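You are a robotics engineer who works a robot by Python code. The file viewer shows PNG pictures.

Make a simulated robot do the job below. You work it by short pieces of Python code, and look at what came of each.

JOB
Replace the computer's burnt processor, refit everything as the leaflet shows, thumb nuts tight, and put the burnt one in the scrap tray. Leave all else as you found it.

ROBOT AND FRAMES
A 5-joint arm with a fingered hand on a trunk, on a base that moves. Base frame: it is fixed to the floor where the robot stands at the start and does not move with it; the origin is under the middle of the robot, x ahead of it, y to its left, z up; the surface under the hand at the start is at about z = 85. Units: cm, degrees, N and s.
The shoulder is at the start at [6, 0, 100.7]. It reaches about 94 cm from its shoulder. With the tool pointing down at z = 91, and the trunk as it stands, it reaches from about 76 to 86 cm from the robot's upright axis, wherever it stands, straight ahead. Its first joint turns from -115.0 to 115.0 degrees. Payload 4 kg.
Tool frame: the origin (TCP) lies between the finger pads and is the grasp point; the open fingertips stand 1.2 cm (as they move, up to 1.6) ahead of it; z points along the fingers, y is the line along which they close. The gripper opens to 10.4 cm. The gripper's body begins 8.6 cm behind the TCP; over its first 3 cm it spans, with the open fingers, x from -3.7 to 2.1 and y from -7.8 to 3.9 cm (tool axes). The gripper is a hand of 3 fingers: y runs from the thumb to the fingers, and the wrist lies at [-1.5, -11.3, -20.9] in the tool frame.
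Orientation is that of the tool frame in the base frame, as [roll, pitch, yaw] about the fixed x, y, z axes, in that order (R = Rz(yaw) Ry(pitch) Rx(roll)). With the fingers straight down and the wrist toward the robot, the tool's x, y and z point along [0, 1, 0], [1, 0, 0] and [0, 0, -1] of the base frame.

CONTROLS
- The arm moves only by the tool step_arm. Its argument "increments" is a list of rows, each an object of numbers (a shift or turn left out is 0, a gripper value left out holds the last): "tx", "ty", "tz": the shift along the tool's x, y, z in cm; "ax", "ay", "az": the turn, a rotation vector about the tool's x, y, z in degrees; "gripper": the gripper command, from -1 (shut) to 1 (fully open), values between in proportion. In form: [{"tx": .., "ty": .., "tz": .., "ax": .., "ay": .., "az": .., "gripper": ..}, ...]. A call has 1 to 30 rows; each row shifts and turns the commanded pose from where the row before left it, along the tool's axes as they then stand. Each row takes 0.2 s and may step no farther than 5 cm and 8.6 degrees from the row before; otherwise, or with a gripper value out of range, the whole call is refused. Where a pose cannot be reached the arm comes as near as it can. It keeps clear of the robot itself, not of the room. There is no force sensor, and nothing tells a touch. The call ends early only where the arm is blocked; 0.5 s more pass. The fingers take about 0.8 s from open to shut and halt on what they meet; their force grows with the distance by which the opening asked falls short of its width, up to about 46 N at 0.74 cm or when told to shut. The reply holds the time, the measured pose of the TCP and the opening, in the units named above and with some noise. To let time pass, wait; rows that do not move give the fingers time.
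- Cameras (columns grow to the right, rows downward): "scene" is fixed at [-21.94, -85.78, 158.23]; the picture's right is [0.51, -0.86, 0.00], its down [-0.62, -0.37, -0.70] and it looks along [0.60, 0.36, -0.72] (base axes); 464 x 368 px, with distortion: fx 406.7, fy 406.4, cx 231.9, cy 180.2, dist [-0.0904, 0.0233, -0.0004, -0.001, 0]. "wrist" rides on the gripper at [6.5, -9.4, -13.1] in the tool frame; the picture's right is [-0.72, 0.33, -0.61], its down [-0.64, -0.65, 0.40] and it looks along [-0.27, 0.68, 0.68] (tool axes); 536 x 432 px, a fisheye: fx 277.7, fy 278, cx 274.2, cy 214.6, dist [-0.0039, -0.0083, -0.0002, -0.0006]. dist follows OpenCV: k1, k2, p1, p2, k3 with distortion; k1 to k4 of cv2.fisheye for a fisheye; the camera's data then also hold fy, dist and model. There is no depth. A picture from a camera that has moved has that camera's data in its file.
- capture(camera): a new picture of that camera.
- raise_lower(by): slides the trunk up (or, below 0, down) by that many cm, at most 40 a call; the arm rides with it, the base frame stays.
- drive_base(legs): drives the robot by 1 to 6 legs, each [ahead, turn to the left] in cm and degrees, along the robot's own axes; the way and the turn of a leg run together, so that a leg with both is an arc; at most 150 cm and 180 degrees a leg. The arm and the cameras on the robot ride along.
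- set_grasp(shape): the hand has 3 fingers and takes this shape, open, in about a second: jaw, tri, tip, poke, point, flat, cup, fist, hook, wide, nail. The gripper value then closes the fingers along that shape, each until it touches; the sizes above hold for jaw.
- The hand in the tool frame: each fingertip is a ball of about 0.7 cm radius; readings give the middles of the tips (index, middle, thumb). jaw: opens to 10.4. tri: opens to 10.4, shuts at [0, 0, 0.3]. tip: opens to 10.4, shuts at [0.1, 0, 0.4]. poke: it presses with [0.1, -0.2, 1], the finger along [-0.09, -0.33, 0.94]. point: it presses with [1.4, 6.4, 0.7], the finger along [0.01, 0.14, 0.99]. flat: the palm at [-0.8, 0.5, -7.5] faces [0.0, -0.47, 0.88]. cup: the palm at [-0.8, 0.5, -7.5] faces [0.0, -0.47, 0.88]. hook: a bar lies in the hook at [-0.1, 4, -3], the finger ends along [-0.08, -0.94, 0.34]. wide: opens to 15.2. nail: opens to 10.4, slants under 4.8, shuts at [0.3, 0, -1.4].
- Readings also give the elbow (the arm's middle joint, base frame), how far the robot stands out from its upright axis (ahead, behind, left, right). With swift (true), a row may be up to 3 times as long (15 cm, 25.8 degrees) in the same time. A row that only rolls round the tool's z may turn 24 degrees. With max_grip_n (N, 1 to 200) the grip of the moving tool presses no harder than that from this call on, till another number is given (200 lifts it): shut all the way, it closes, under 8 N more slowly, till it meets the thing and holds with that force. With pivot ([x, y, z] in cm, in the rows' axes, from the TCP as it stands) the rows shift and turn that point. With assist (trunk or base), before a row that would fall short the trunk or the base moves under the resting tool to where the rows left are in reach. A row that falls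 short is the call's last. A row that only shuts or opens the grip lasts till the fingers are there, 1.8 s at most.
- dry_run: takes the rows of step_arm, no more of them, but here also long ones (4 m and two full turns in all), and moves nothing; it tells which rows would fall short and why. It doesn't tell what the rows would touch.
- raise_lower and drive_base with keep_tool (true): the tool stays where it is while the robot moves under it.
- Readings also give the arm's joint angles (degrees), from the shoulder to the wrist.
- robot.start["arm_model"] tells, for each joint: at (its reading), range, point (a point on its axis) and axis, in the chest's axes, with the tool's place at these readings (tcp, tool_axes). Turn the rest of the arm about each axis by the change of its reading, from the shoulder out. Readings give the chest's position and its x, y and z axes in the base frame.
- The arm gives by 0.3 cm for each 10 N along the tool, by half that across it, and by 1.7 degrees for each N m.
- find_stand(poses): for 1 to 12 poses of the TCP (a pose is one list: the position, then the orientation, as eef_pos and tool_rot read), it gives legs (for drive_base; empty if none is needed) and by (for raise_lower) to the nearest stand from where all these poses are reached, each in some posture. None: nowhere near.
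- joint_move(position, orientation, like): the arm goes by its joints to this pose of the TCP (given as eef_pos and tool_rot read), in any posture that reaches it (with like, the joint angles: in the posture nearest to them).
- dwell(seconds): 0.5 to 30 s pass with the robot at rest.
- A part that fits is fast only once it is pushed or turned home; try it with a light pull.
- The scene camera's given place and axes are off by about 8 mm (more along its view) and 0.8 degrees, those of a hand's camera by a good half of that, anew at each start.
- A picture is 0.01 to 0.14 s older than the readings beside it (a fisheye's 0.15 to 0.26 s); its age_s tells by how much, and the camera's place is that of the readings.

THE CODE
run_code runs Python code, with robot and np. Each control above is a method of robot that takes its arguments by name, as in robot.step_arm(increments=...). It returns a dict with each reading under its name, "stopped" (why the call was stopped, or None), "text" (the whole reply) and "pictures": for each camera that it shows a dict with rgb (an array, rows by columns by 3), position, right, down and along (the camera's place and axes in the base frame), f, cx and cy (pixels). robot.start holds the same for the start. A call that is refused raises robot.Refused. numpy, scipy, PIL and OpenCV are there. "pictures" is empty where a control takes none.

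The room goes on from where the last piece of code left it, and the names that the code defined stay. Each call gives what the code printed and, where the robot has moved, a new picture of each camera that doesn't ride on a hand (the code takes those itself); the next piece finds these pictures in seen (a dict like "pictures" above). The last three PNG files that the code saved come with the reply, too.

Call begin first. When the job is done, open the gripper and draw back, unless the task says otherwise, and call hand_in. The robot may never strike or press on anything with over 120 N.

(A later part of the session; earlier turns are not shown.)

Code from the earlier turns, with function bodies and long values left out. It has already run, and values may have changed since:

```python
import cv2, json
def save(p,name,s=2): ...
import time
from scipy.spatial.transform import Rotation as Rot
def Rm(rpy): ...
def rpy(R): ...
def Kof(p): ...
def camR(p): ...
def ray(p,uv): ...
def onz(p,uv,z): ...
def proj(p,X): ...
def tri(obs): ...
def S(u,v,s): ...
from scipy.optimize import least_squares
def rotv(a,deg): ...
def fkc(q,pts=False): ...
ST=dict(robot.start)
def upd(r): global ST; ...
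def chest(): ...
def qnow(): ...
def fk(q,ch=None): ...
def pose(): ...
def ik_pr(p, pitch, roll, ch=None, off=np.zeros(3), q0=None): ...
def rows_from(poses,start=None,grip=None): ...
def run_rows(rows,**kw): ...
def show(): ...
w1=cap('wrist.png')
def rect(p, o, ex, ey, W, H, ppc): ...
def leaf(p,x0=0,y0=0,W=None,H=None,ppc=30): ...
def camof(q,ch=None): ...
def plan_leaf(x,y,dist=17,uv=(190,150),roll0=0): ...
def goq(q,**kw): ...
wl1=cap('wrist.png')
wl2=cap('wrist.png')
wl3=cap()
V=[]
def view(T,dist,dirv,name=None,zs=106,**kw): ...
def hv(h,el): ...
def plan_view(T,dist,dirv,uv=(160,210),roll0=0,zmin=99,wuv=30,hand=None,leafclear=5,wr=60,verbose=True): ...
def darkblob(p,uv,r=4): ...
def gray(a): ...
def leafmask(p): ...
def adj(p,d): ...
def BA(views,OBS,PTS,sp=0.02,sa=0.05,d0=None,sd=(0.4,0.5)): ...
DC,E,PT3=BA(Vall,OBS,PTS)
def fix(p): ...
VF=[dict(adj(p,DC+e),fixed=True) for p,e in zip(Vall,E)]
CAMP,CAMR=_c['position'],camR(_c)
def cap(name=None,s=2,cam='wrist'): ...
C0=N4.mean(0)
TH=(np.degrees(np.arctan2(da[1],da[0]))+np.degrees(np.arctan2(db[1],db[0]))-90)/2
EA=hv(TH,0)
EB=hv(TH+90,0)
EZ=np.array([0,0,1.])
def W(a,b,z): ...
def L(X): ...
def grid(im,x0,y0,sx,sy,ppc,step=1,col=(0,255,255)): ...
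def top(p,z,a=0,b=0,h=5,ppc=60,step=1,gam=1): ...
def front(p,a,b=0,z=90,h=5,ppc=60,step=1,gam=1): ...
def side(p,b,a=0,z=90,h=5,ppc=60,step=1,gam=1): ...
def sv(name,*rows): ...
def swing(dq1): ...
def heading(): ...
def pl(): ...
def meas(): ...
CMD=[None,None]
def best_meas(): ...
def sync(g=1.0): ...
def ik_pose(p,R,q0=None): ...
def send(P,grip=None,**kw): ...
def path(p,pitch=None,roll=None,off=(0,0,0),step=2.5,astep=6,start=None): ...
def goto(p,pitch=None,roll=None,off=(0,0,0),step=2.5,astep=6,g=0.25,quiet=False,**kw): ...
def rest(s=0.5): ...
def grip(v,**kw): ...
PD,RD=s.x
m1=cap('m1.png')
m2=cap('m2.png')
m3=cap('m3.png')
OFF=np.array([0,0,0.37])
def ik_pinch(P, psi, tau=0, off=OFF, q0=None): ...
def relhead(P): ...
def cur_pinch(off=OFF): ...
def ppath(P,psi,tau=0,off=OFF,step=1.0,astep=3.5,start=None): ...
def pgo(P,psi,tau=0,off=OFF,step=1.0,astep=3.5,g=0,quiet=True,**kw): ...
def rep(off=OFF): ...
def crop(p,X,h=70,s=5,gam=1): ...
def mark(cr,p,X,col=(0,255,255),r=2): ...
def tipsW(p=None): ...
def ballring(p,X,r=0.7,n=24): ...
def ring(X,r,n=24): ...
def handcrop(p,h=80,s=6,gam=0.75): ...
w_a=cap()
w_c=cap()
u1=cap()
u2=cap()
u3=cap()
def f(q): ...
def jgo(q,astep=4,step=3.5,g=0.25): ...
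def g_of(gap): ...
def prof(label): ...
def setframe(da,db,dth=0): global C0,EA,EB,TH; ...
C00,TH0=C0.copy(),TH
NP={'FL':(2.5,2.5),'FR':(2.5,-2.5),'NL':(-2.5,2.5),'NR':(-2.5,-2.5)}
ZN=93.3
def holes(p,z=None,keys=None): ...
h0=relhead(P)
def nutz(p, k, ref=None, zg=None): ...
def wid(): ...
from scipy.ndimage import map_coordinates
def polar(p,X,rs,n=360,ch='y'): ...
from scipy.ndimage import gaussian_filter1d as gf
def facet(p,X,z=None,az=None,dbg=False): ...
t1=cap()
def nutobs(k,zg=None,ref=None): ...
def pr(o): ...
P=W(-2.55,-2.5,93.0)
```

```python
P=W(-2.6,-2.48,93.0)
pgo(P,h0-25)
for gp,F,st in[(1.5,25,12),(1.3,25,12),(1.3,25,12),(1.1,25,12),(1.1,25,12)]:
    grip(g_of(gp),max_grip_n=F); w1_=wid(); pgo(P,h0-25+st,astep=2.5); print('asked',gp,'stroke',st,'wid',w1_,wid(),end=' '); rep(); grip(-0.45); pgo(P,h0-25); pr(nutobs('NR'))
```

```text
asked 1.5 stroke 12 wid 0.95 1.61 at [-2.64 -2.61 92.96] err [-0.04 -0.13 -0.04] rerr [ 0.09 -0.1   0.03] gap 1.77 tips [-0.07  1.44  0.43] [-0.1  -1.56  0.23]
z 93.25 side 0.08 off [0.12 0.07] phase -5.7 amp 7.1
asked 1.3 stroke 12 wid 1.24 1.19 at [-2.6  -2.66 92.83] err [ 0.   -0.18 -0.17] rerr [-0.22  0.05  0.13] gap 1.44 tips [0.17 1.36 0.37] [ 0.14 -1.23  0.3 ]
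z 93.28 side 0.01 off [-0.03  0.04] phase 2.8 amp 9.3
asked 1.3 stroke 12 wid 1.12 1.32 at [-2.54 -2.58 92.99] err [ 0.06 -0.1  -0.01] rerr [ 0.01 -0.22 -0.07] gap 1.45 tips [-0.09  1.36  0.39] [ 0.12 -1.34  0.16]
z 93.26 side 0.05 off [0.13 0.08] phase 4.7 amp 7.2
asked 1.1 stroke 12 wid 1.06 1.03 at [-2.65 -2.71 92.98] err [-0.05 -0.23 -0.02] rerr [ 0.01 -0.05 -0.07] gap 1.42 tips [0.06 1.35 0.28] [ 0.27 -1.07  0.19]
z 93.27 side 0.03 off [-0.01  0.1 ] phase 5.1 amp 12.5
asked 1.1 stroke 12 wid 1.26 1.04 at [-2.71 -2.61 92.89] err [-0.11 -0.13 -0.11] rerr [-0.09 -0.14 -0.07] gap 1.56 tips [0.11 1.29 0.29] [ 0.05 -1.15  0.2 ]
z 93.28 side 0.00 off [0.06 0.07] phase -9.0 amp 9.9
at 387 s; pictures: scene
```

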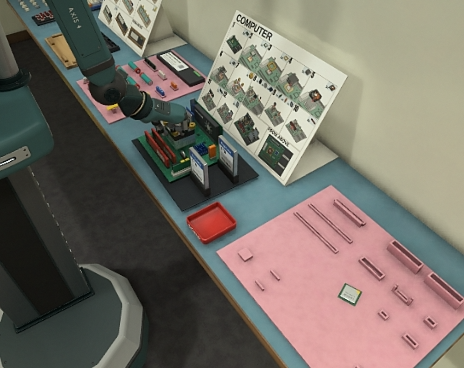

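```python
for d,gp,F in[(-25,1.1,25),(-25,1.1,25),(-25,1.1,5),(-15,1.1,25),(-15,1.1,25),(-5,1.1,25),(-25,1.1,25),(-25,1.1,25)]:
    pgo(P,h0+d); grip(g_of(gp),max_grip_n=F); rest(); print('d',d,'F',F,'wid',wid(),end=' '); rep(); grip(-0.45); pgo(P,h0-25); o=nutobs('NR'); pr(o)
```

```text
d -25 F 25 wid 0.74 at [-2.82 -2.85 92.89] err [-0.22 -0.37 -0.11] rerr [-0.08 -0.11 -0.06] gap 1.45 tips [0.13 1.29 0.29] [-0.32 -0.78 -0.03]
z 93.29 side 0.01 off [-0.08  0.03] phase -4.0 amp 8.7
d -25 F 25 wid 0.99 at [-2.68 -2.76 92.87] err [-0.08 -0.28 -0.13] rerr [-0.18  0.05 -0.06] gap 1.26 tips [-0.06  1.35  0.35] [-0.18 -1.02  0.08]
z 93.28 side 0.01 off [-0.09  0.02] phase -4.6 amp 7.4
d -25 F 5 wid 1.18 at [-2.75 -2.66 92.86] err [-0.15 -0.18 -0.14] rerr [-0.18 -0.05 -0.06] gap 1.52 tips [0.09 1.28 0.46] [ 0.02 -1.28  0.17]
z 93.28 side 0.01 off [-0.09  0.02] phase -4.7 amp 7.4
d -15 F 25 wid 1.14 at [-2.65 -2.62 92.89] err [-0.05 -0.14 -0.11] rerr [ 0.03 -0.09 -0.17] gap 1.38 tips [-0.01  1.34  0.39] [ 0.03 -1.19  0.15]
z 93.28 side 0.00 off [-0.1   0.01] phase -14.8 amp 7.7
d -15 F 25 wid 1.1 at [-2.67 -2.66 92.89] err [-0.07 -0.18 -0.11] rerr [-0.11 -0.09  0.03] gap 1.5 tips [0.04 1.27 0.22] [ 0.09 -1.23  0.18]
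z 93.28 side 0.01 off [-0.1   0.01] phase -13.7 amp 7.4
d -5 F 25 wid 0.99 at [-2.57 -2.52 92.87] err [ 0.03 -0.04 -0.13] rerr [-0.2  -0.01 -0.07] gap 1.18 tips [0.12 1.22 0.39] [-0.03 -1.16  0.25]
z 93.28 side 0.00 off [0.04 0.  ] phase -6.6 amp 6.0
d -25 F 25 wid 0.82 at [-2.7  -2.88 93.07] err [-0.1  -0.4   0.07] rerr [ 0.09 -0.15  0.03] gap 1.53 tips [0.15 1.22 0.3 ] [-0.21 -0.96  0.1 ]
z 93.28 side 0.04 off [-0.04  0.15] phase 7.6 amp 9.9
d -25 F 25 wid 0.83 at [-2.82 -2.9  93.02] err [-0.22 -0.42  0.02] rerr [ 0.03 -0.2   0.22] gap 1.33 tips [0.22 1.23 0.34] [-0.17 -0.95  0.11]
z 93.31 side 0.03 off [-0.05  0.15] phase 7.8 amp 7.6
at 428 s; pictures: scene
```

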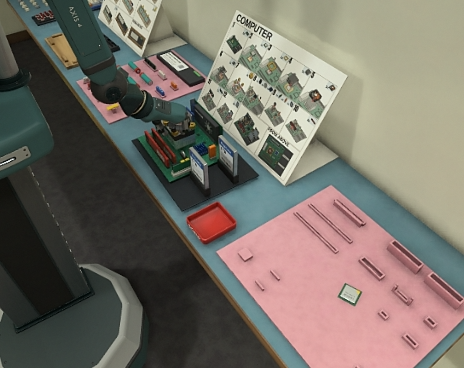

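```python
pgo(P+[0,0,3],h0); goto(W(-3,-3,100),PD,RD); rest(); hh=holes(cap()); print(hh)
P=W(-2.55,2.5,93.0); h0=relhead(P); print(h0)
pgo(P+[0,0,3],0,g=0.3); pgo(P,-30,step=0.6); pr(nutobs('NL'))
res=[]
for psi in range(-30,36,5):
    pgo(P,psi); grip(g_of(0.7),max_grip_n=3); rest(0.6); print('psi',psi,'wid',wid(),end=' '); rep(); grip(-0.45)
pgo(P,h0-25); pr(nutobs('NL'))
```

```text
at [ -3.16  -3.14 100.16] err [-0.16 -0.14  0.16] rerr [ 0.19 -0.09  0.02] q [-84.9  25.5 129.3 -11.6  -0.2] gap 2.91
{'FL': array([ 0.16, -0.06]), 'FR': array([ 0.12, -0.1 ]), 'NL': array([ 0.14, -0.03]), 'NR': array([ 0.12, -0.09])}
2.2489230820359367
z 93.67 side 0.22 off [-0.17  0.31] phase 1.3 amp 11.9
psi -30 wid 1.16 at [-2.52  2.43 92.93] err [ 0.03 -0.07 -0.07] rerr [-0.01 -0.05 -0.19] gap 1.6 tips [-0.02  1.33  0.43] [ 0.   -1.22  0.19]
psi -25 wid 0.82 at [-2.43  2.45 92.98] err [ 0.12 -0.05 -0.02] rerr [-0.16  0.07 -0.1 ] gap 0.58 tips [0.07 1.14 0.55] [-0.04 -1.07  0.33]
psi -20 wid 1.51 at [-2.5   2.48 92.81] err [ 0.05 -0.02 -0.19] rerr [-0.1   0.05 -0.01] gap 1.55 tips [-0.07  1.53  0.46] [ 0.06 -1.37  0.2 ]
psi -15 wid 0.86 at [-2.41  2.39 93.1 ] err [ 0.14 -0.11  0.1 ] rerr [ 0.14 -0.14 -0.2 ] gap 0.82 tips [0.08 1.17 0.46] [ 0.04 -1.08  0.26]
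psi -10 wid 1.31 at [-2.63  2.57 92.96] err [-0.08  0.07 -0.04] rerr [-0.28  0.11 -0.11] gap 1.62 tips [0.07 1.46 0.45] [-0.05 -1.23  0.19]
psi -5 wid 1.32 at [-2.47  2.41 92.9 ] err [ 0.08 -0.09 -0.1 ] rerr [-0.01 -0.02  0.09] gap 1.56 tips [0.07 1.4  0.43] [ 0.01 -1.31  0.22]
psi 0 wid 0.95 at [-2.49  2.53 93.06] err [0.06 0.03 0.06] rerr [-0.2  -0.04 -0.11] gap 0.45 tips [0.1  1.11 0.5 ] [-0.03 -1.23  0.3 ]
psi 5 wid 0.83 at [-2.47  2.55 92.9 ] err [ 0.08  0.05 -0.1 ] rerr [-0.19  0.2   0.19] gap 1.08 tips [0.09 1.1  0.43] [-0.02 -1.12  0.23]
psi 10 wid 1.0 at [-2.58  2.52 92.91] err [-0.03  0.02 -0.09] rerr [-0.09  0.05  0.09] gap 0.9 tips [0.13 1.27 0.36] [-0.04 -1.11  0.13]
psi 15 wid 0.99 at [-2.46  2.49 93.01] err [ 0.09 -0.01  0.01] rerr [-0.   -0.11 -0.01] gap 1.2 tips [0.15 1.09 0.36] [ 0.07 -1.3   0.23]
psi 20 wid 0.83 at [-2.48  2.58 93.03] err [0.07 0.08 0.03] rerr [ 0.08  0.07 -0.1 ] gap 0.77 tips [0.1  1.14 0.4 ] [ 0.05 -1.09  0.32]
psi 25 wid 0.82 at [-2.55  2.59 92.89] err [-0.    0.09 -0.11] rerr [-0.13 -0.12 -0.1 ] gap 1.08 tips [0.14 1.03 0.31] [ 0.03 -1.19  0.29]
psi 30 wid 1.43 at [-2.45  2.56 93.  ] err [0.1  0.06 0.  ] rerr [-0.   -0.1  -0.01] gap 1.29 tips [0.04 1.38 0.4 ] [-0.09 -1.44  0.23]
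psi 35 wid 1.34 at [-2.55  2.5  92.96] err [ 0.   -0.   -0.04] rerr [-0.15 -0.11 -0.1 ] gap 1.55 tips [0.   1.35 0.47] [ 0.01 -1.38  0.22]
z 93.66 side 0.24 off [-0.05  0.27] phase -2.0 amp 6.4
at 494 s; pictures: scene
```

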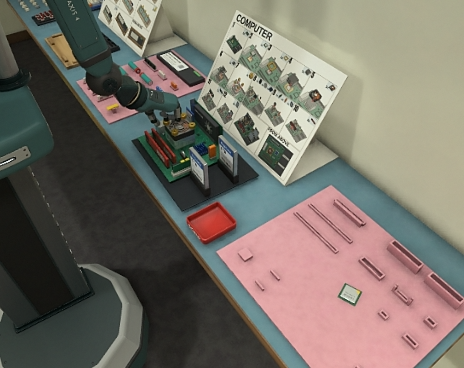

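```python
pgo(P+[0,0,4],h0)
_sv=(C0.copy(),TH); C0=C00.copy(); TH=TH0; EA=hv(TH,0); EB=hv(TH+90,0)
for n,o in dict(cap0=[(4,(122,238)),(6,(106,543))],cap6=[(4,(235,183)),(6,(212,471)),(5,(320,106))],hub=[(4,(408,271)),(6,(373,584)),(1,(329,399))],wl=[(4,(294,137)),(6,(284,444)),(5,(392,124))],logo=[(4,(363,130)),(6,(351,440)),(5,(433,164))]).items():
    X,e=tri([(VF[i],S(*uv,2)) for i,uv in o]); print(n,L(X),e)
sv('a.png',[top(VF[1],87.02,0,-2,h=10,ppc=35),top(VF[4],87.02,0,-2,h=10,ppc=35)],[front(VF[4],7.3,0,91,h=10,ppc=35),front(VF[6],7.3,0,91,h=10,ppc=35)])
C0,TH=_sv; EA=hv(TH,0); EB=hv(TH+90,0)
```

```text
cap0 [-3.    4.57 87.81] [0.01 0.01]
cap6 [ 3.11  4.61 87.69] [0.07 0.02 0.05]
hub [ 6.98 -3.09 90.73] [0.07 0.05 0.04]
wl [ 4.65  4.74 90.64] [0.05 0.02 0.06]
logo [ 7.27  3.72 92.02] [0.07 0.05 0.05]
at 496 s; pictures: scene, a.png
```

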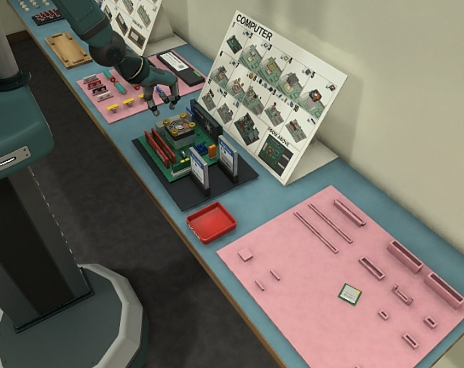

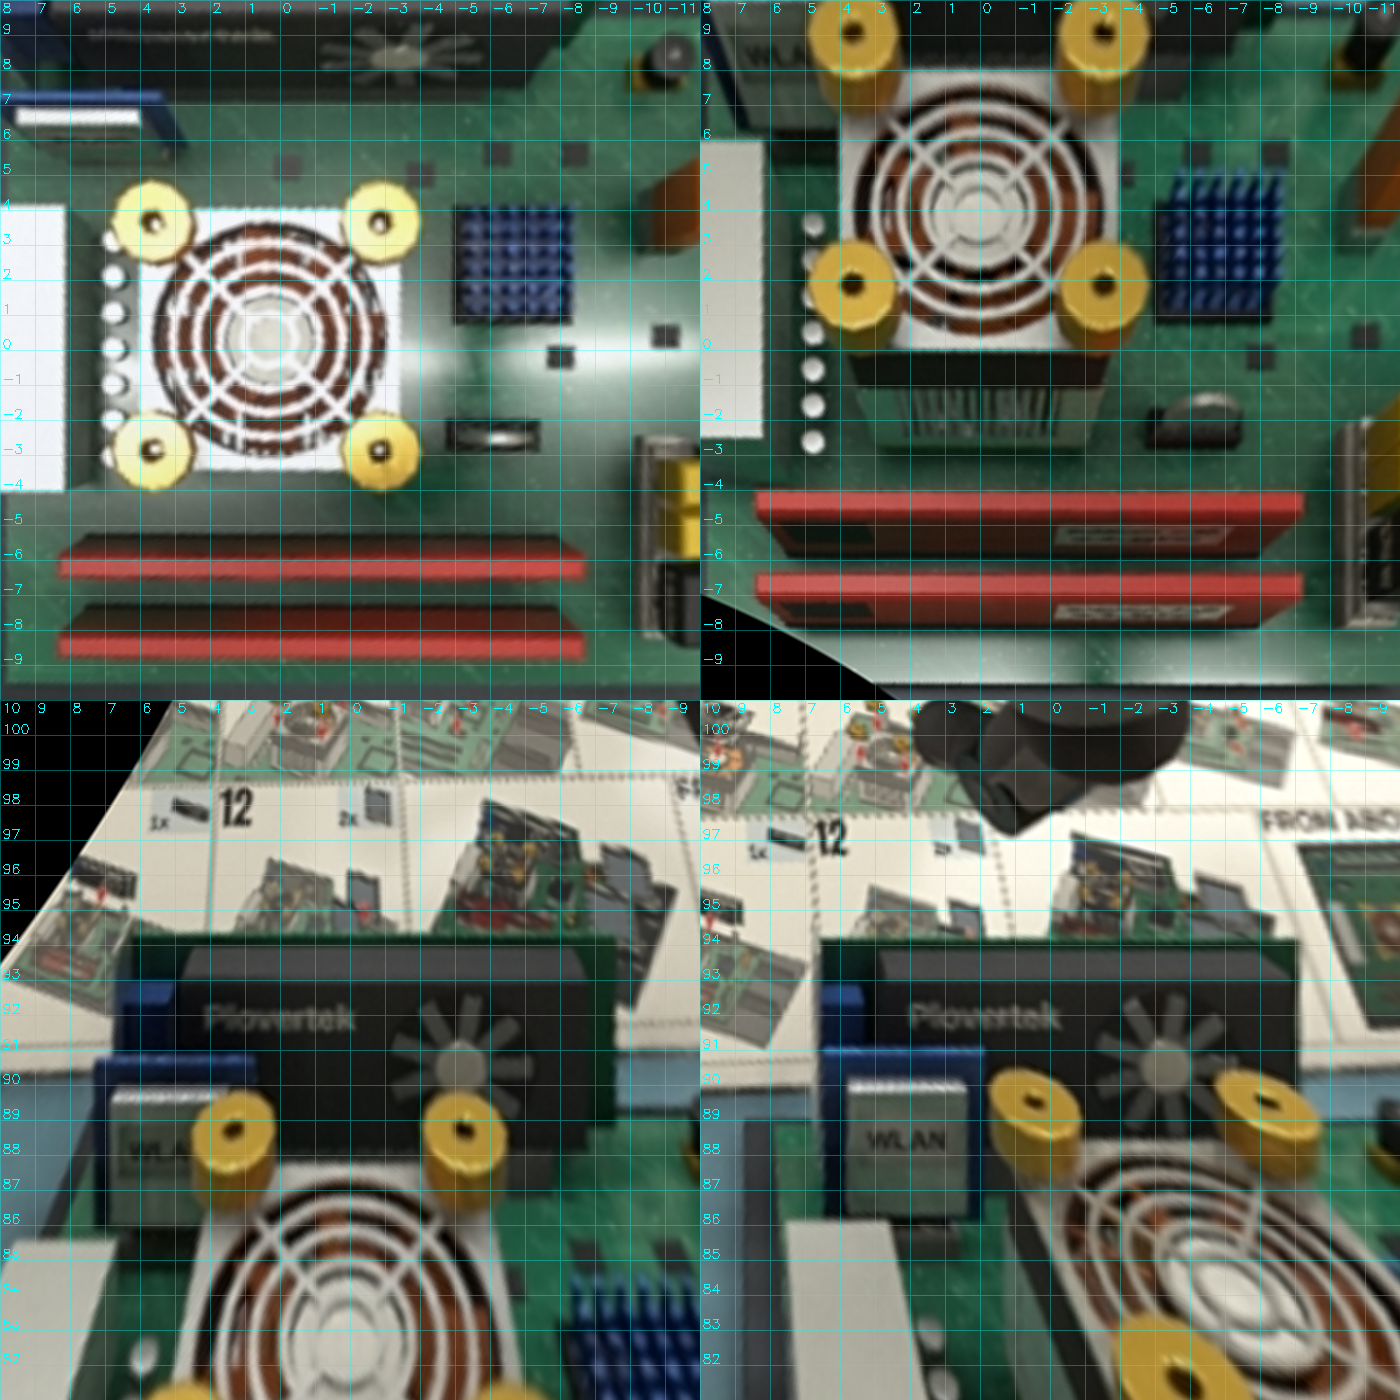

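```python
def toB(p,C,th):
    Rb=np.stack([hv(th,0),hv(th+90,0),EZ],1); q=dict(p); q['position']=Rb.T@(p['position']-C)
    for k in('right','down','along'): q[k]=Rb.T@p[k]
    return q
VB=[toB(p,C00,TH0) for p in VF[:7]]
ex,ey,ez=np.eye(3); PPC=20
def G(p):
    if 'g' not in p: p['g']=gray(p['rgb'])
    return p['g']
def patch(p,X,e1,e2,h1,h2,img=None):
    n1,n2=int(round(h1*PPC)),int(round(h2*PPC)); xs,ys=np.meshgrid(np.arange(-n1,n1+1)/PPC,np.arange(-n2,n2+1)/PPC)
    uv=proj(p,(X+xs[...,None]*e1+ys[...,None]*e2).reshape(-1,3)).reshape(xs.shape+(2,)).astype(np.float32)
    if uv.min()<1 or uv[...,0].max()>534 or uv[...,1].max()>430 or np.hypot(uv[...,0]-274,uv[...,1]-215).max()>296: return None
    return cv2.remap(G(p) if img is None else img,uv[...,0],uv[...,1],cv2.INTER_CUBIC)
def match(p,f,sr=0.45,thr=0.85):
    X=f['X']; n=np.cross(f['e1'],f['e2']); d=X-p['position']
    if abs(d@n)/np.linalg.norm(d)<0.35: return None
    A=patch(p,X,f['e1'],f['e2'],f['h'][0]+sr,f['h'][1]+sr)
    if A is None: return None
    m=cv2.matchTemplate(A,f['T'],cv2.TM_CCOEFF_NORMED); y,x=np.unravel_index(m.argmax(),m.shape)
    if m.max()<thr or min(x,y)==0 or x==m.shape[1]-1 or y==m.shape[0]-1: return None
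    dx=x-(m.shape[1]-1)/2+0.5*(m[y,x-1]-m[y,x+1])/(m[y,x-1]-2*m[y,x]+m[y,x+1]); dy=y-(m.shape[0]-1)/2+0.5*(m[y-1,x]-m[y+1,x])/(m[y-1,x]-2*m[y,x]+m[y+1,x])
    return proj(p,X+f['e1']*dx/PPC+f['e2']*dy/PPC)[0],m.max()
FE={}
def addf(n,X,e1,e2,h,ref,T=None):
    X=np.array(X,float); f=dict(X=X,e1=e1,e2=e2,h=h); f['T']=cv2.GaussianBlur(patch(VB[ref],X,e1,e2,*h),(0,0),0.7) if T is None else T
    obs=[(p,m[0]) for p in VB for m in[match(p,f,thr=0.8)] if m]
    while len(obs)>=2:
        Y,e=tri(obs)
        if e.max()<0.05 or len(obs)==2: break
        obs.pop(int(e.argmax()))
    if len(obs)>=3: f['X']=Y; FE[n]=f; print(n,Y,len(obs),e.max().round(3))
    else: print(n,'dropped',len(obs))
yy_,xx_=np.mgrid[-9:10,-9:10]; Tc=cv2.GaussianBlur((np.hypot(xx_,yy_)<5.6).astype(np.float32),(0,0),1.3)
for i in range(7): addf('cap%d'%i,(-3+1.015*i,4.58,87.75),ex,ey,(0.45,0.45),4,T=Tc)
for i,(a,b,r) in enumerate([(5.2,-0.2,1),(5.0,-4.0,3),(5.6,-6.2,1),(5.6,-8.4,1),(-0.2,-8.05,4),(0.4,-11,4)]): addf('chip%d'%i,(a,b,87.02),ex,ey,(0.65,0.65),r)
addf('logo1',(7.05,2.9,92.05),ey,ez,(1.2,0.55),6); addf('logo2',(7.05,0.9,92.05),ey,ez,(1.2,0.55),6)
addf('hub',(7.0,-3.1,90.75),ey,ez,(1.2,1.0),6); addf('wlan',(4.9,4.72,90.5),ey,ez,(1.1,0.5),6)
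addf('raml1',(-7.9,-2.3,89.2),ey,ez,(1.0,0.8),5); addf('raml2',(-7.9,-5.2,89.2),ey,ez,(1.0,0.8),5)
for a in(-5.6,-7.6):
    for b in(5.5,-7.7): addf('ram%g%g'%(a,b),(a,b,90.5),ex,ey,(0.55,0.55),4)
for a in(-3.7,3.6):
    for b in(5.5,7.8): addf('io%g%g'%(a,b),(a,b,89.5),ex,ey,(0.5,0.5),1)
def locate(p,extra=(),verbose=False):
    # returns the camera corrected into the current board frame (expressed in base axes)
    pb=toB(p,C0,TH); d=np.zeros(6)
    def cam(d):
        Rr=Rot.from_rotvec(np.radians(d[3:])).as_matrix(); q=dict(pb); q['position']=pb['position']+d[:3]
        for k in('right','down','along'): q[k]=Rr@pb[k]
        return q
    G(pb)
    for sr in(0.45,0.2):
        c=cam(d); obs=[(n,f['X'],m[0]) for n,f in FE.items() for m in[match(c,f,sr)] if m]+[('x',X,uv) for X,uv in extra]
        if len(obs)<3: return None
        X=np.array([o[1] for o in obs]); U=np.array([o[2] for o in obs])
        s=least_squares(lambda d:np.r_[((proj(cam(d),X)-U)/0.3).ravel(),d/[0.3,0.3,0.07,0.08,0.08,0.25]],d,loss='cauchy',f_scale=2); d=s.x
    e=np.linalg.norm(proj(cam(d),X)-U,axis=1)
    c=cam(d); Rb=np.stack([EA,EB,EZ],1); q=dict(p); q['position']=C0+Rb@c['position']
    for k in('right','down','along'): q[k]=Rb@c[k]
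    q['corr']=d; q['n']=int((e<0.8).sum()); q['rms']=float(np.sqrt(np.mean(e[e<0.8]**2))) if q['n'] else 9
    if verbose: print('corr',d,'n',q['n'],'/',len(e),'rms %.2f'%q['rms'])
    return q
for p in(u1,u2,u3,t1,w_c,o['p']):
    q=locate(p,verbose=True); print('   ',holes(q))
```

```text
cap0 dropped 2
cap1 [-2.    4.57 87.78] 4 0.042
cap2 [-1.    4.59 87.77] 3 0.014
cap3 dropped 2
cap4 [ 1.04  4.59 87.74] 4 0.025
cap5 [ 2.02  4.58 87.78] 4 0.026
cap6 dropped 2
chip0 [ 5.14 -0.21 87.38] 4 0.025
chip1 dropped 2
chip2 [ 5.62 -6.22 87.01] 5 0.023
chip3 [ 5.64 -8.42 86.99] 5 0.033
chip4 [-0.19 -8.07 87.03] 7 0.034
chip5 [  0.44 -11.03  87.02] 5 0.037
logo1 [ 7.    2.9  92.07] 3 0.008
logo2 [ 7.    0.92 92.09] 4 0.019
hub dropped 1
wlan dropped 2
raml1 dropped 1
raml2 dropped 1
ram-5.65.5 dropped 2
ram-5.6-7.7 dropped 2
Traceback (most recent call last):
  File "code39", line 42, in <module>
    for b in(5.5,-7.7): addf('ram%g%g'%(a,b),(a,b,90.5),ex,ey,(0.55,0.55),4)
                        ~~~~^^^^^^^^^^^^^^^^^^^^^^^^^^^^^^^^^^^^^^^^^^^^^^^^
  File "code39", line 27, in addf
    X=np.array(X,float); f=dict(X=X,e1=e1,e2=e2,h=h); f['T']=cv2.GaussianBlur(patch(VB[ref],X,e1,e2,*h),(0,0),0.7) if T is None else T
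                                                             ~~~~~~~~~~~~~~~~^^^^^^^^^^^^^^^^^^^^^^^^^^^^^^^^^^^^^
cv2.error: OpenCV(4.12.0) /io/opencv/modules/imgproc/src/smooth.dispatch.cpp:618: error: (-215:Assertion failed) !_src.empty() in function 'GaussianBlur'
at 496 s; pictures: none, as the robot has not moved
```

```python
def addf(n,X,e1,e2,h,ref,T=None,keep=False):
    X=np.array(X,float); f=dict(X=X,e1=e1,e2=e2,h=h)
    if T is None:
        T=patch(VB[ref],X,e1,e2,*h)
        if T is None: print(n,'out'); return
        T=cv2.GaussianBlur(T,(0,0),0.7)
    f['T']=T
    if keep: FE[n]=f; return
    obs=[(p,m[0]) for p in VB for m in[match(p,f,thr=0.75)] if m]
    while len(obs)>=2:
        Y,e=tri(obs)
        if e.max()<0.05 or len(obs)==2: break
        obs.pop(int(e.argmax()))
    if len(obs)>=2 and e.max()<0.05 and np.linalg.norm(Y-X)<0.6: f['X']=Y; FE[n]=f; print(n,Y,len(obs),e.max().round(3))
    else: print(n,'dropped',len(obs))
for i in range(7): addf('cap%d'%i,(-2.995+1.003*i,4.58,87.77),ex,ey,(0.45,0.45),4,T=Tc,keep=True)
addf('chip0',(5.2,-0.2,87.02),ex,ey,(0.65,0.65),1,keep=True); addf('chip1',(5.0,-4.0,87.02),ex,ey,(0.65,0.65),3,keep=True)
addf('hub',(7.0,-3.1,90.75),ey,ez,(0.8,0.8),6); addf('wlan',(4.9,4.72,90.5),ey,ez,(1.1,0.5),6)
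addf('raml1',(-7.9,-2.3,89.2),ey,ez,(1.0,0.6),5); addf('raml2',(-7.9,-5.2,89.2),ey,ez,(1.0,0.6),5)
for a in(-5.6,-7.6):
    for b in(5.5,-7.7): addf('ram%g%g'%(a,b),(a,b,90.5),ex,ey,(0.5,0.5),1)
for a in(-3.7,3.6):
    for b in(5.5,7.8): addf('io%g%g'%(a,b),(a,b,89.5),ex,ey,(0.5,0.5),2)
def locate(p,extra=(),verbose=False):
    pb=toB(p,C0,TH); d=np.zeros(6)
    def cam(d):
        Rr=Rot.from_rotvec(np.radians(d[3:])).as_matrix(); q=dict(pb); q['position']=pb['position']+d[:3]
        for k in('right','down','along'): q[k]=Rr@pb[k]
        return q
    G(pb)
    for sr in(0.45,0.2):
        c=cam(d); obs=[(n,f['X'],m[0]) for n,f in FE.items() for m in[match(c,f,sr,0.8)] if m]+[('x',X,uv) for X,uv in extra]
        if len(obs)<3: return None
        X=np.array([o[1] for o in obs]); U=np.array([o[2] for o in obs])
        s=least_squares(lambda d:np.r_[((proj(cam(d),X)-U)/0.3).ravel(),d/[0.3,0.3,0.07,0.08,0.08,0.25]],d,loss='cauchy',f_scale=2); d=s.x
    e=np.linalg.norm(proj(cam(d),X)-U,axis=1)
    c=cam(d); Rb=np.stack([EA,EB,EZ],1); q=dict(p); q['position']=C0+Rb@c['position']
    for k in('right','down','along'): q[k]=Rb@c[k]
    q['corr']=d; q['n']=int((e<0.8).sum()); q['rms']=float(np.sqrt(np.mean(e[e<0.8]**2))) if q['n'] else 9
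    if verbose: print('corr',d,'n',q['n'],'/',len(e),'rms %.2f'%q['rms'])
    return q
for p in(u1,u2,u3,t1,w_c,o['p']):
    q=locate(p,verbose=True)
    if q: print('   ',holes(q))
```

```text
hub [ 7.03 -3.1  90.76] 2 0.028
wlan [ 5.08  4.68 90.35] 2 0.001
raml1 dropped 1
raml2 dropped 1
ram-5.65.5 [-5.66  5.59 90.07] 4 0.039
ram-5.6-7.7 [-5.6  -7.79 90.28] 5 0.049
ram-7.65.5 [-7.46  5.36 90.88] 4 0.047
ram-7.6-7.7 dropped 4
io-3.75.5 [-3.66  5.47 89.64] 6 0.05
io-3.77.8 [-3.66  7.73 89.68] 5 0.024
io3.65.5 [ 3.6   5.43 89.7 ] 7 0.035
io3.67.8 [ 3.6   7.73 89.71] 7 0.04
Traceback (most recent call last):
  File "code40", line 43, in <module>
    for p in(u1,u2,u3,t1,w_c,o['p']):
                             ~^^^^^
TypeError: list indices must be integers or slices, not str
at 496 s; pictures: none, as the robot has not moved
```

```python
for k in [k for k in FE if k.startswith('ram')]: FE.pop(k)
for p in(u1,u2,u3,t1,w_c):
    q=locate(p,verbose=True)
    if q: print('   ',holes(q))
def tool_of(p):
    R=camR(p)@CAMR.T; return p['position']-R@CAMP,R
def look(verbose=False,s=0.5):
    rest(s); p=cap(); q=locate(p,verbose=verbose)
    if q is None: print('no fix'); p['corr']=np.zeros(6); p['n']=0; return p
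    return q
def vis_err(q,off=OFF):
    a,R=tool_of(q); e=a+R@off-CMD[0]-CMD[1]@off; return np.array([e@EA,e@EB,e[2]])
P=W(-2.5,-2.5,96)
for d in(-25,0,25,0,-25):
    pgo(P,relhead(P)+d); q=look(True); print(d,'vis err',vis_err(q),holes(q,keys=['FL','NL']),end=' '); rep()
```

```text
corr [ 0.   -0.07  0.04 -0.01 -0.02  0.15] n 16 / 16 rms 0.18
    {'FL': array([ 0.03, -0.02]), 'FR': array([ 0.01, -0.02]), 'NL': array([ 0.05, -0.02]), 'NR': array([ 0.02, -0.02])}
corr [ 0.06  0.01 -0.04  0.01 -0.01  0.08] n 17 / 17 rms 0.17
    {'FL': array([ 0.04, -0.01]), 'FR': array([ 0.03, -0.03]), 'NL': array([0.06, 0.01]), 'NR': array([ 0.04, -0.04])}
corr [-0.01 -0.05  0.02 -0.01 -0.02  0.03] n 16 / 16 rms 0.14
    {'FL': array([ 0.04, -0.02]), 'FR': array([ 0.01, -0.03]), 'NL': array([ 0.04, -0.  ]), 'NR': array([ 0.03, -0.02])}
corr [ 0.1  -0.01 -0.04 -0.   -0.01  0.14] n 16 / 16 rms 0.25
    {'FL': array([0.07, 0.01]), 'FR': array([ 0.05, -0.06]), 'NL': array([-0.05,  0.02]), 'NR': array([-0.04, -0.09])}
corr [ 0.01 -0.04  0.01 -0.03 -0.02  0.22] n 15 / 15 rms 0.20
    {'FL': array([ 0.05, -0.01]), 'FR': array([ 0.05, -0.03]), 'NL': array([ 0.04, -0.01]), 'NR': array([ 0.02, -0.04])}
corr [ 0.06  0.01 -0.08 -0.    0.02  0.14] n 15 / 15 rms 0.23
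-25 vis err [ 0.19  0.02 -0.08] {'FL': array([ 0.04, -0.02]), 'NL': array([ 0.06, -0.02])} at [-2.51 -2.65 95.81] err [-0.01 -0.15 -0.19] rerr [-0.08  0.01 -0.06] gap 2.68 tips [0.02 2.21 0.37] [ 0.03 -2.18  0.28]
corr [ 0.07 -0.05 -0.11 -0.    0.01  0.18] n 15 / 15 rms 0.21
0 vis err [ 0.11  0.11 -0.18] {'FL': array([ 0.03, -0.02]), 'NL': array([ 0.04, -0.02])} at [-2.49 -2.51 95.82] err [ 0.01 -0.01 -0.18] rerr [ 0.2  -0.09 -0.06] gap 2.68 tips [0.02 2.21 0.37] [ 0.03 -2.18  0.28]
corr [ 0.01 -0.07  0.03  0.01 -0.03  0.11] n 16 / 16 rms 0.14
25 vis err [-0.01  0.1  -0.17] {'FL': array([ 0.05, -0.01]), 'NL': array([0.05, 0.01])} at [-2.61 -2.6  95.97] err [-0.11 -0.1  -0.03] rerr [-0.05 -0.17 -0.15] gap 2.68 tips [0.02 2.21 0.37] [ 0.03 -2.18  0.28]
corr [-0.01  0.11  0.01  0.   -0.02  0.1 ] n 15 / 15 rms 0.24
0 vis err [ 0.09  0.09 -0.12] {'FL': array([ 0.05, -0.01]), 'NL': array([ 0.05, -0.01])} at [-2.55 -2.45 95.93] err [-0.05  0.05 -0.07] rerr [-0.2  -0.19 -0.06] gap 2.68 tips [0.02 2.21 0.37] [ 0.03 -2.18  0.28]
corr [ 0.02 -0.04 -0.06  0.    0.01  0.15] n 15 / 15 rms 0.22
-25 vis err [ 0.21  0.07 -0.02] {'FL': array([ 0.04, -0.02]), 'NL': array([ 0.06, -0.01])} at [-2.54 -2.53 96.05] err [-0.04 -0.03  0.05] rerr [ 0.08 -0.2  -0.25] gap 2.68 tips [0.02 2.21 0.37] [ 0.03 -2.18  0.28]
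at 509 s; pictures: scene
```

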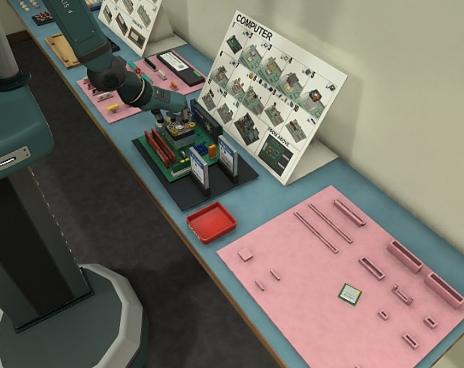

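```python
def unfix(p):
    C=camR(p)@Rot.from_rotvec(np.radians(DC[3:])).as_matrix().T; return p['position']-C@DC[:3],C
PP=[(p['position'],camR(p),p['pose']) for p in V+[w1,wl1,wl2,wl3]]+[unfix(p)+(p['pose'],) for p in(m1,m2,m3,u1,u2,u3,t1,w_a,w_c,h_tip)]
T_=np.array([R.T@(c-a) for c,C,(a,R) in PP]); print(T_.mean(0),T_.std(0)/np.sqrt(len(T_)))
CAMR0=Rot.from_matrix([R.T@C for c,C,(a,R) in PP]).mean().as_matrix(); CAMP0=(T_.mean(0)+[6.5,-9.4,-13.1])/2; print(CAMR0.T.round(4).tolist())
_c=adj(dict(position=CAMP0,right=CAMR0[:,0],down=CAMR0[:,1],along=CAMR0[:,2]),DC); CAMP,CAMR=_c['position'],camR(_c); print(CAMP)
setframe(0,0,-0.14)
ims=[]
P=W(-2.5,-2.5,97)
pgo(P,relhead(P))
for gp in(3.0,1.8,1.2):
    grip(g_of(gp)); q=look(True); print(vis_err(q),end=' '); rep(); ims.append(handcrop(q,45,5,0.6)[0])
grip(-0.45)
sv('a.png',ims)
```

```text
[  6.48  -9.43 -13.15] [0.02 0.02 0.02]
[[-0.7197, 0.3262, -0.6129], [-0.6405, -0.6527, 0.4047], [-0.268, 0.6838, 0.6786]]
[  5.96  -9.08 -12.83]
corr [-0.01  0.02  0.06 -0.03 -0.03  0.03] n 16 / 16 rms 0.22
[-0.02 -0.13 -0.04] at [-2.52 -2.55 96.86] err [-0.02 -0.05 -0.14] rerr [-0.3   0.11  0.25] gap 2.74 tips [0.02 2.21 0.37] [-0.1  -2.29  0.29]
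corr [-0.01  0.02  0.06 -0.03 -0.03  0.03] n 14 / 14 rms 0.23
[-0.02 -0.13 -0.04] at [-2.51 -2.56 96.86] err [-0.01 -0.06 -0.14] rerr [-0.3   0.11  0.25] gap 1.88 tips [-0.05  1.55  0.43] [ 0.01 -1.69  0.29]
corr [-0.02  0.01  0.07 -0.03 -0.03  0.03] n 14 / 14 rms 0.23
[-0.01 -0.13 -0.04] at [-2.51 -2.56 96.86] err [-0.01 -0.06 -0.14] rerr [-0.3   0.11  0.25] gap 1.19 tips [0.07 1.23 0.43] [-0.06 -1.34  0.29]
at 516 s; pictures: scene, a.png
```

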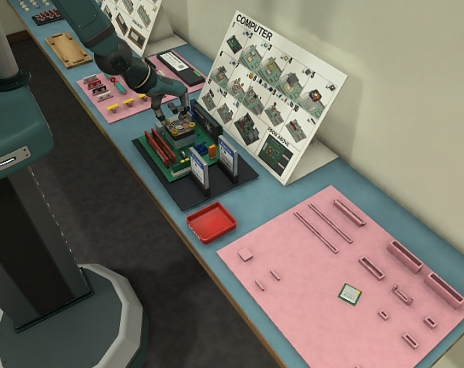

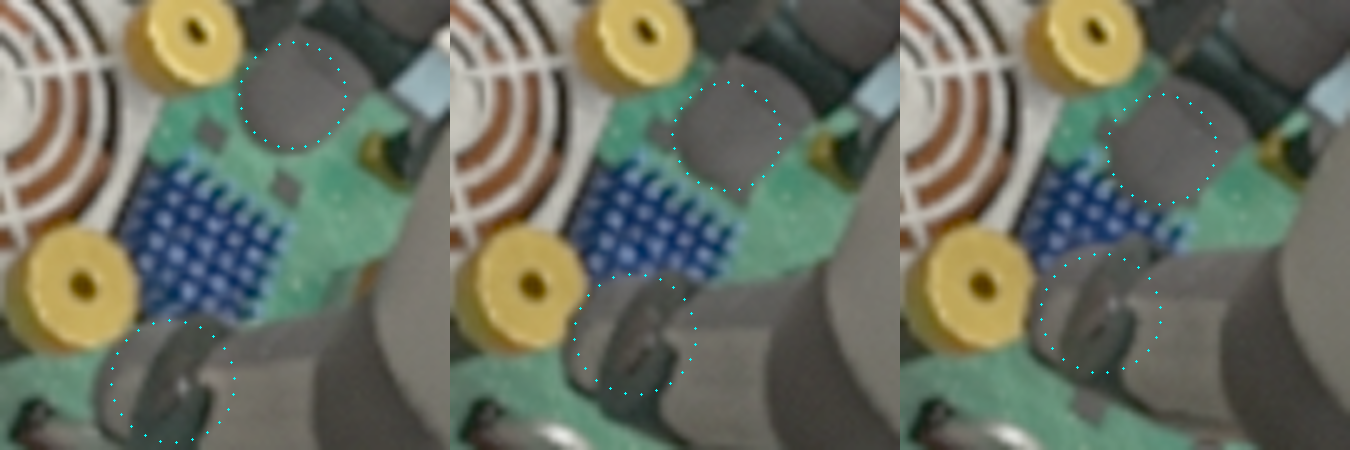

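```python
NOFF=np.array([0.02,-0.01])
def nutm(q,k,zg):
    X=W(*(np.array(NP[k])+NOFF),0); b=darkblob(q,proj(q,X+[0,0,zg])[0],4); d=ray(q,b)[0]; c=q['position']
    t=((X-c)[:2]@d[:2])/(d[:2]@d[:2]); Y=c+t*d; f=facet(q,Y,z=Y[2])
    return dict(z=float(Y[2]),e=float(np.linalg.norm((Y-X)[:2])),ph=f[0],amp=f[1])
def vsync(q,g=0.7,off=OFF,gz=0.4):
    a,R=tool_of(q); e=a+R@off-CMD[0]-CMD[1]@off; CMD[0]=CMD[0]+e*[g,g,gz]
    CMD[1]=CMD[1]@Rot.from_rotvec(0.3*Rot.from_matrix(CMD[1].T@R).as_rotvec()).as_matrix()
    return np.array([e@EA,e@EB,e[2]])
ZT={k:93.31 for k in NP}
def nutP(k,dz=-0.36): return W(*(np.array(NP[k])+NOFF),ZT[k]+dz)
OPEN=g_of(2.8)
def stroke(k,sgn=1,amp=25,gp=1.3,F=20,astep=5,pics=None,dz=-0.36):
    P=nutP(k,dz); h0=relhead(P); pgo(P,h0-sgn*amp)
    grip(g_of(gp),max_grip_n=F); w1_=wid()
    pgo(P,h0+sgn*amp,astep=astep); w2_=wid(); ft=np.array(ST['fingertips']); pm,Rn=pose(); e=pm+Rn@OFF-P
    if pics is not None: pics.append(handcrop(look(),45,4)[0])
    grip(OPEN); pgo(P,h0-sgn*amp,astep=5.5); q=look(); m=nutm(q,k,ZT[k]); ve=vsync(q)
    print(k,'wid',w1_,w2_,'x',ft[0,0],ft[2,0],'enderr',np.array([e@EA,e@EB,e[2]]),'| z %.3f side %.2f ph %.1f amp %.0f'%(m['z'],m['e'],m['ph'],m['amp']),'ve',ve,'corr',q['corr'][[0,1,5]],'n',q['n'])
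    return m,q
k='NR'; P=nutP(k); h0=relhead(P)
pgo(P+[0,0,2.5],h0-25); pgo(P,h0-25,step=0.6); q=look(True); print(vsync(q),nutm(q,k,ZT[k]))
ims=[]
for i in range(4): m,q=stroke(k,pics=ims)
sv('a.png',ims)
```

```text
corr [ 0.06 -0.02 -0.02  0.01 -0.01 -0.02] n 16 / 16 rms 0.24
[-0.04 -0.3  -0.02] {'z': 93.35514022842288, 'e': 0.019232898407354367, 'ph': 6.0, 'amp': 11.3}
NR wid 1.21 1.0 x 0.13 0.12 enderr [-0.07  0.16 -0.16] | z 93.362 side 0.02 ph -8.7 amp 10 ve [-0.   -0.04  0.09] corr [ 0.1   0.05 -0.04] n 16
NR wid 1.23 1.28 x 0.11 0.29 enderr [0.05 0.12 0.02] | z 93.403 side 0.01 ph -5.6 amp 6 ve [0.09 0.13 0.06] corr [ 0.12 -0.05  0.03] n 15
NR wid 1.15 1.16 x 0.47 0.32 enderr [ 0.06 -0.03  0.12] | z 93.371 side 0.02 ph 5.8 amp 7 ve [-0.12  0.03 -0.02] corr [ 0.08  0.03 -0.06] n 16
NR wid 1.42 1.46 x 0.15 0.05 enderr [ 0.    0.12 -0.02] | z 93.375 side 0.03 ph -14.8 amp 6 ve [-0.04 -0.02  0.05] corr [ 0.11 -0.04 -0.02] n 16
at 558 s; pictures: scene, a.png
```

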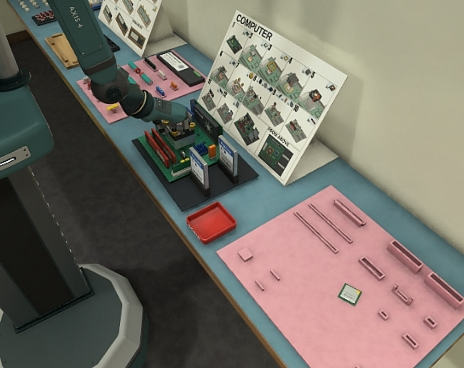

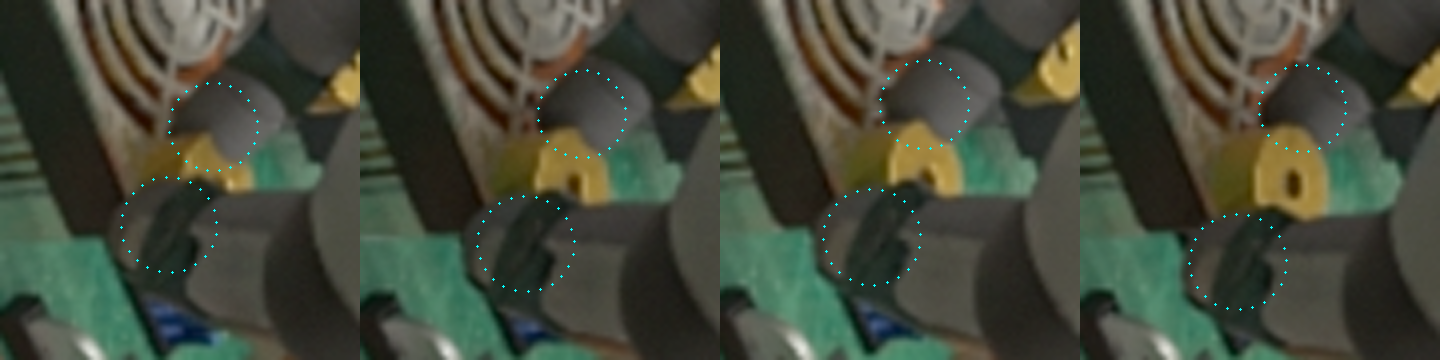

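```python
def track(q,g=0.2):
    if q['n']<6: return
    d=-g*q['corr']; CMD[0]=CMD[0]+EA*d[0]+EB*d[1]; setframe(d[0],d[1],d[5])
t0=time.time()
for i in range(10):
    m,q=stroke(k,amp=28); track(q); ZT[k]=0.5*ZT[k]+0.5*m['z']
    if m['e']>0.12 or m['z']>93.7: break
print(time.time()-t0)
sv('a.png',handcrop(q,70,6)[0])
```

```text
NR wid 1.08 0.54 x 0.01 -0.02 enderr [-0.01  0.04 -0.1 ] | z 93.380 side 0.02 ph 6.1 amp 8 ve [ 0.   -0.05 -0.01] corr [ 0.12 -0.1   0.04] n 16
NR wid 1.29 1.32 x 0.05 0.11 enderr [ 0.03  0.11 -0.03] | z 93.390 side 0.03 ph 8.5 amp 8 ve [ 0.11 -0.01  0.05] corr [-0.01 -0.02  0.03] n 16
NR wid 1.19 1.48 x 0.01 0.15 enderr [0.03 0.03 0.02] | z 93.429 side 0.03 ph -6.4 amp 8 ve [-0.04  0.04  0.09] corr [ 0.02 -0.01 -0.  ] n 16
NR wid 1.11 1.39 x -0.08 0.18 enderr [0.01 0.02 0.01] | z 93.387 side 0.02 ph 8.1 amp 10 ve [-0.03 -0.06  0.03] corr [ 0.11 -0.04 -0.1 ] n 16
NR wid 1.33 0.76 x 0.12 0.0 enderr [ 0.02 -0.02 -0.12] | z 93.416 side 0.02 ph 11.7 amp 8 ve [-0.01 -0.05  0.01] corr [ 0.08 -0.03 -0.07] n 16
NR wid 1.33 1.25 x 0.14 0.09 enderr [ 0.13 -0.16  0.08] | z 93.435 side 0.04 ph -11.6 amp 3 ve [0.01 0.02 0.1 ] corr [-0.01 -0.08  0.06] n 16
NR wid 1.19 0.98 x 0.14 0.23 enderr [0.03 0.18 0.05] | z 93.455 side 0.02 ph -12.0 amp 4 ve [-0.08  0.01  0.  ] corr [ 0.04 -0.08 -0.05] n 16
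NR wid 1.15 1.48 x -0.04 0.09 enderr [ 0.28  0.02 -0.1 ] | z 93.464 side 0.02 ph -7.0 amp 7 ve [0.05 0.04 0.12] corr [ 0.03  0.05 -0.01] n 16
NR wid 0.4 0.38 x 0.14 0.24 enderr [0.15 0.31 0.88] | z 93.472 side 0.02 ph -8.0 amp 9 ve [-0.   -0.01  0.03] corr [ 0.02 -0.06 -0.01] n 16
NR wid 1.26 1.3 x 0.05 0.09 enderr [ 0.21  0.08 -0.01] | z 93.472 side 0.02 ph 10.3 amp 9 ve [0.09 0.01 0.04] corr [ 0.02 -0.04  0.  ] n 16
218.82365369796753
at 654 s; pictures: scene, a.png
```

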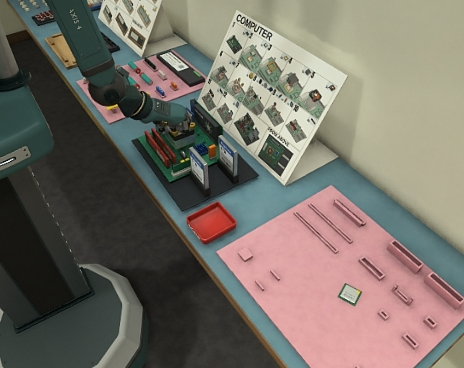

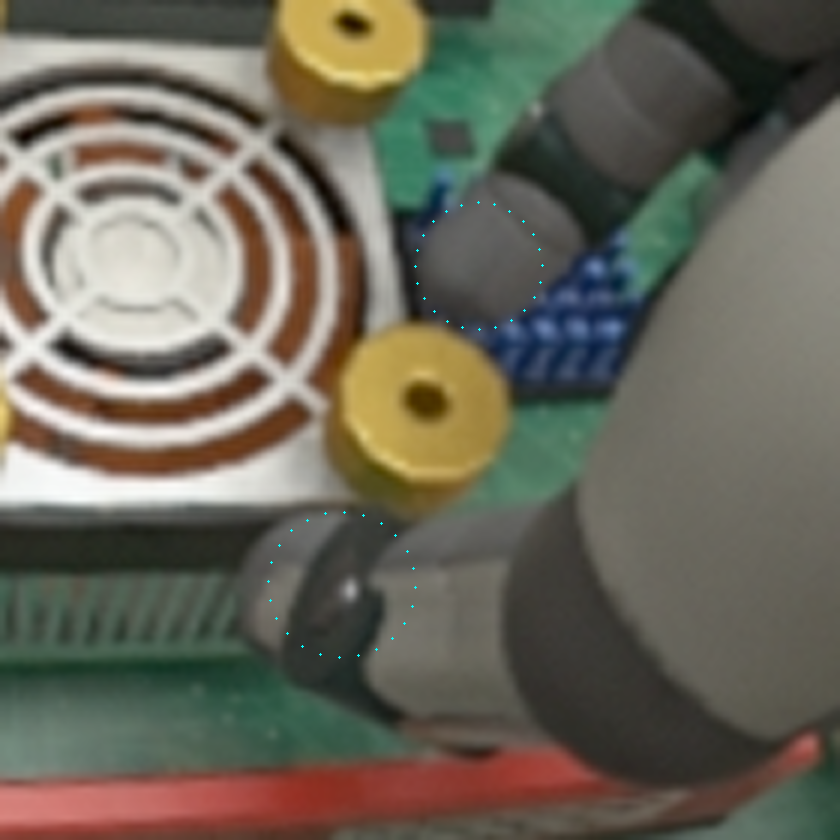

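```python
def brightdot(p,X):
    im=rect(p,X+EA*0.3+EB*0.3,-EB,-EA,0.6,0.6,100).astype(float)[...,2]
    yy,xx=np.mgrid[:60,:60]; m=np.hypot(xx-29.5,yy-29.5)<21
    v=im*m; y,x=np.unravel_index(cv2.GaussianBlur(v,(0,0),3).argmax(),v.shape)
    wt=np.clip(v-0.6*v.max(),0,None)*(np.hypot(xx-x,yy-y)<12); x=(wt*xx).sum()/wt.sum(); y=(wt*yy).sum()/wt.sum()
    return np.array([0.3-(y+.5)/100,0.3-(x+.5)/100]),v.max()
rowsI=[]
for p,Xs in [(VF[i],{k:PT3[k] for k in NP}) for i in range(4)]+[(locate(t1),{k:W(*(NP[k]+NOFF),93.32) for k in NP})]:
    for k_,X in Xs.items():
        d,v=brightdot(p,X); c=L(p['position'])-L(X); s=c[:2]/c[2]
        print(k_,d,int(v),'slope',s,'depth',round(float(d@s/(s@s)),2))
    rowsI.append([rect(p,X+EA*0.6+EB*0.6,-EB,-EA,1.2,1.2,150) for X in Xs.values()])
sv('a.png',*rowsI)
```

```text
FL [-0.07 -0.12] 234 slope [-0.18 -0.17] depth 0.57
FR [-0.1   0.02] 234 slope [-0.18  0.08] depth 0.5
NL [ 0.09 -0.14] 248 slope [ 0.07 -0.17] depth 0.87
NR [0.11 0.01] 255 slope [0.07 0.08] depth 0.75
FL [-0.09 -0.11] 228 slope [-0.19 -0.19] depth 0.55
FR [-0.12  0.05] 221 slope [-0.19  0.06] depth 0.65
NL [ 0.07 -0.11] 232 slope [ 0.06 -0.19] depth 0.62
NR [0.06 0.04] 192 slope [0.06 0.06] depth 0.79
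FL [-0.07 -0.13] 229 slope [-0.11 -0.23] depth 0.58
FR [-0.09  0.  ] 250 slope [-0.11  0.01] depth 0.87
NL [ 0.09 -0.12] 221 slope [ 0.13 -0.23] depth 0.57
NR [ 0.12 -0.02] 219 slope [0.13 0.01] depth 0.9
FL [-0.07 -0.11] 241 slope [-0.14 -0.21] depth 0.53
FR [-0.09  0.02] 250 slope [-0.14  0.04] depth 0.63
NL [ 0.09 -0.12] 211 slope [ 0.11 -0.21] depth 0.64
NR [0.09 0.01] 251 slope [0.11 0.04] depth 0.77
FL [-0.11 -0.06] 237 slope [-0.23 -0.09] depth 0.5
FR [-0.11  0.07] 182 slope [-0.23  0.2 ] depth 0.44
NL [ 0.02 -0.05] 255 slope [ 0.06 -0.09] depth 0.52
NR [0.02 0.07] 192 slope [0.06 0.2 ] depth 0.36
at 654 s; pictures: a.png
```

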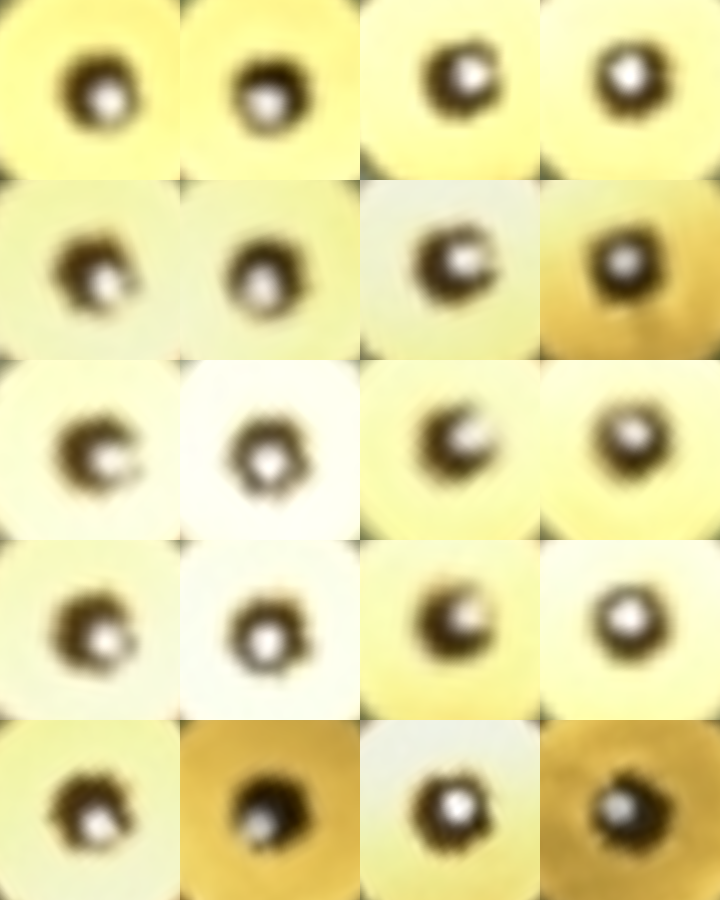

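```python
P=nutP('NR'); pgo(P+[0,0,3],relhead(P))
TT=[]
for i in range(5):
    grip(g_of(8.6),max_grip_n=20); grip(g_of(7.6)); rest(); TT.append(ST['fingertips']); print(ST['fingertips'])
TT=np.mean(TT,0); print(TT); IOFF=TT[0].copy()
X=W(*(NP['NR']+NOFF),96)+EA*2.2
goto(X,PD,RD,off=IOFF); q=look(True); print(vsync(q,off=IOFF))
a,R=tool_of(q); cr=crop(q,a+R@IOFF,50,8,0.6); mark(cr,q,ballring(q,a+R@IOFF),r=1); sv('a.png',cr[0])
```

```text
[[-0.01, 4.54, 0.43], [-0.86, -0.43, -4.73], [0.0, -4.57, 0.31]]
[[0.04, 4.39, 0.45], [-0.86, -0.43, -4.73], [0.01, -4.7, 0.31]]
[[0.06, 4.45, 0.42], [-0.86, -0.43, -4.73], [0.0, -4.58, 0.36]]
[[0.01, 4.54, 0.41], [-0.86, -0.43, -4.73], [-0.06, -4.61, 0.27]]
[[0.01, 4.47, 0.38], [-0.86, -0.43, -4.73], [-0.02, -4.6, 0.29]]
[[ 0.02  4.48  0.42]
 [-0.86 -0.43 -4.73]
 [-0.01 -4.61  0.31]]
at [-0.27 -2.51 95.95] err [ 0.01  0.   -0.05] rerr [-0.01  0.01 -0.16] q [-86.   30.4 131.9 -19.3   0.1] gap 7.73
corr [-0.14  0.04 -0.03  0.02  0.01 -0.08] n 17 / 17 rms 0.20
[-0.06  0.13 -0.09]
at 668 s; pictures: scene, a.png
```

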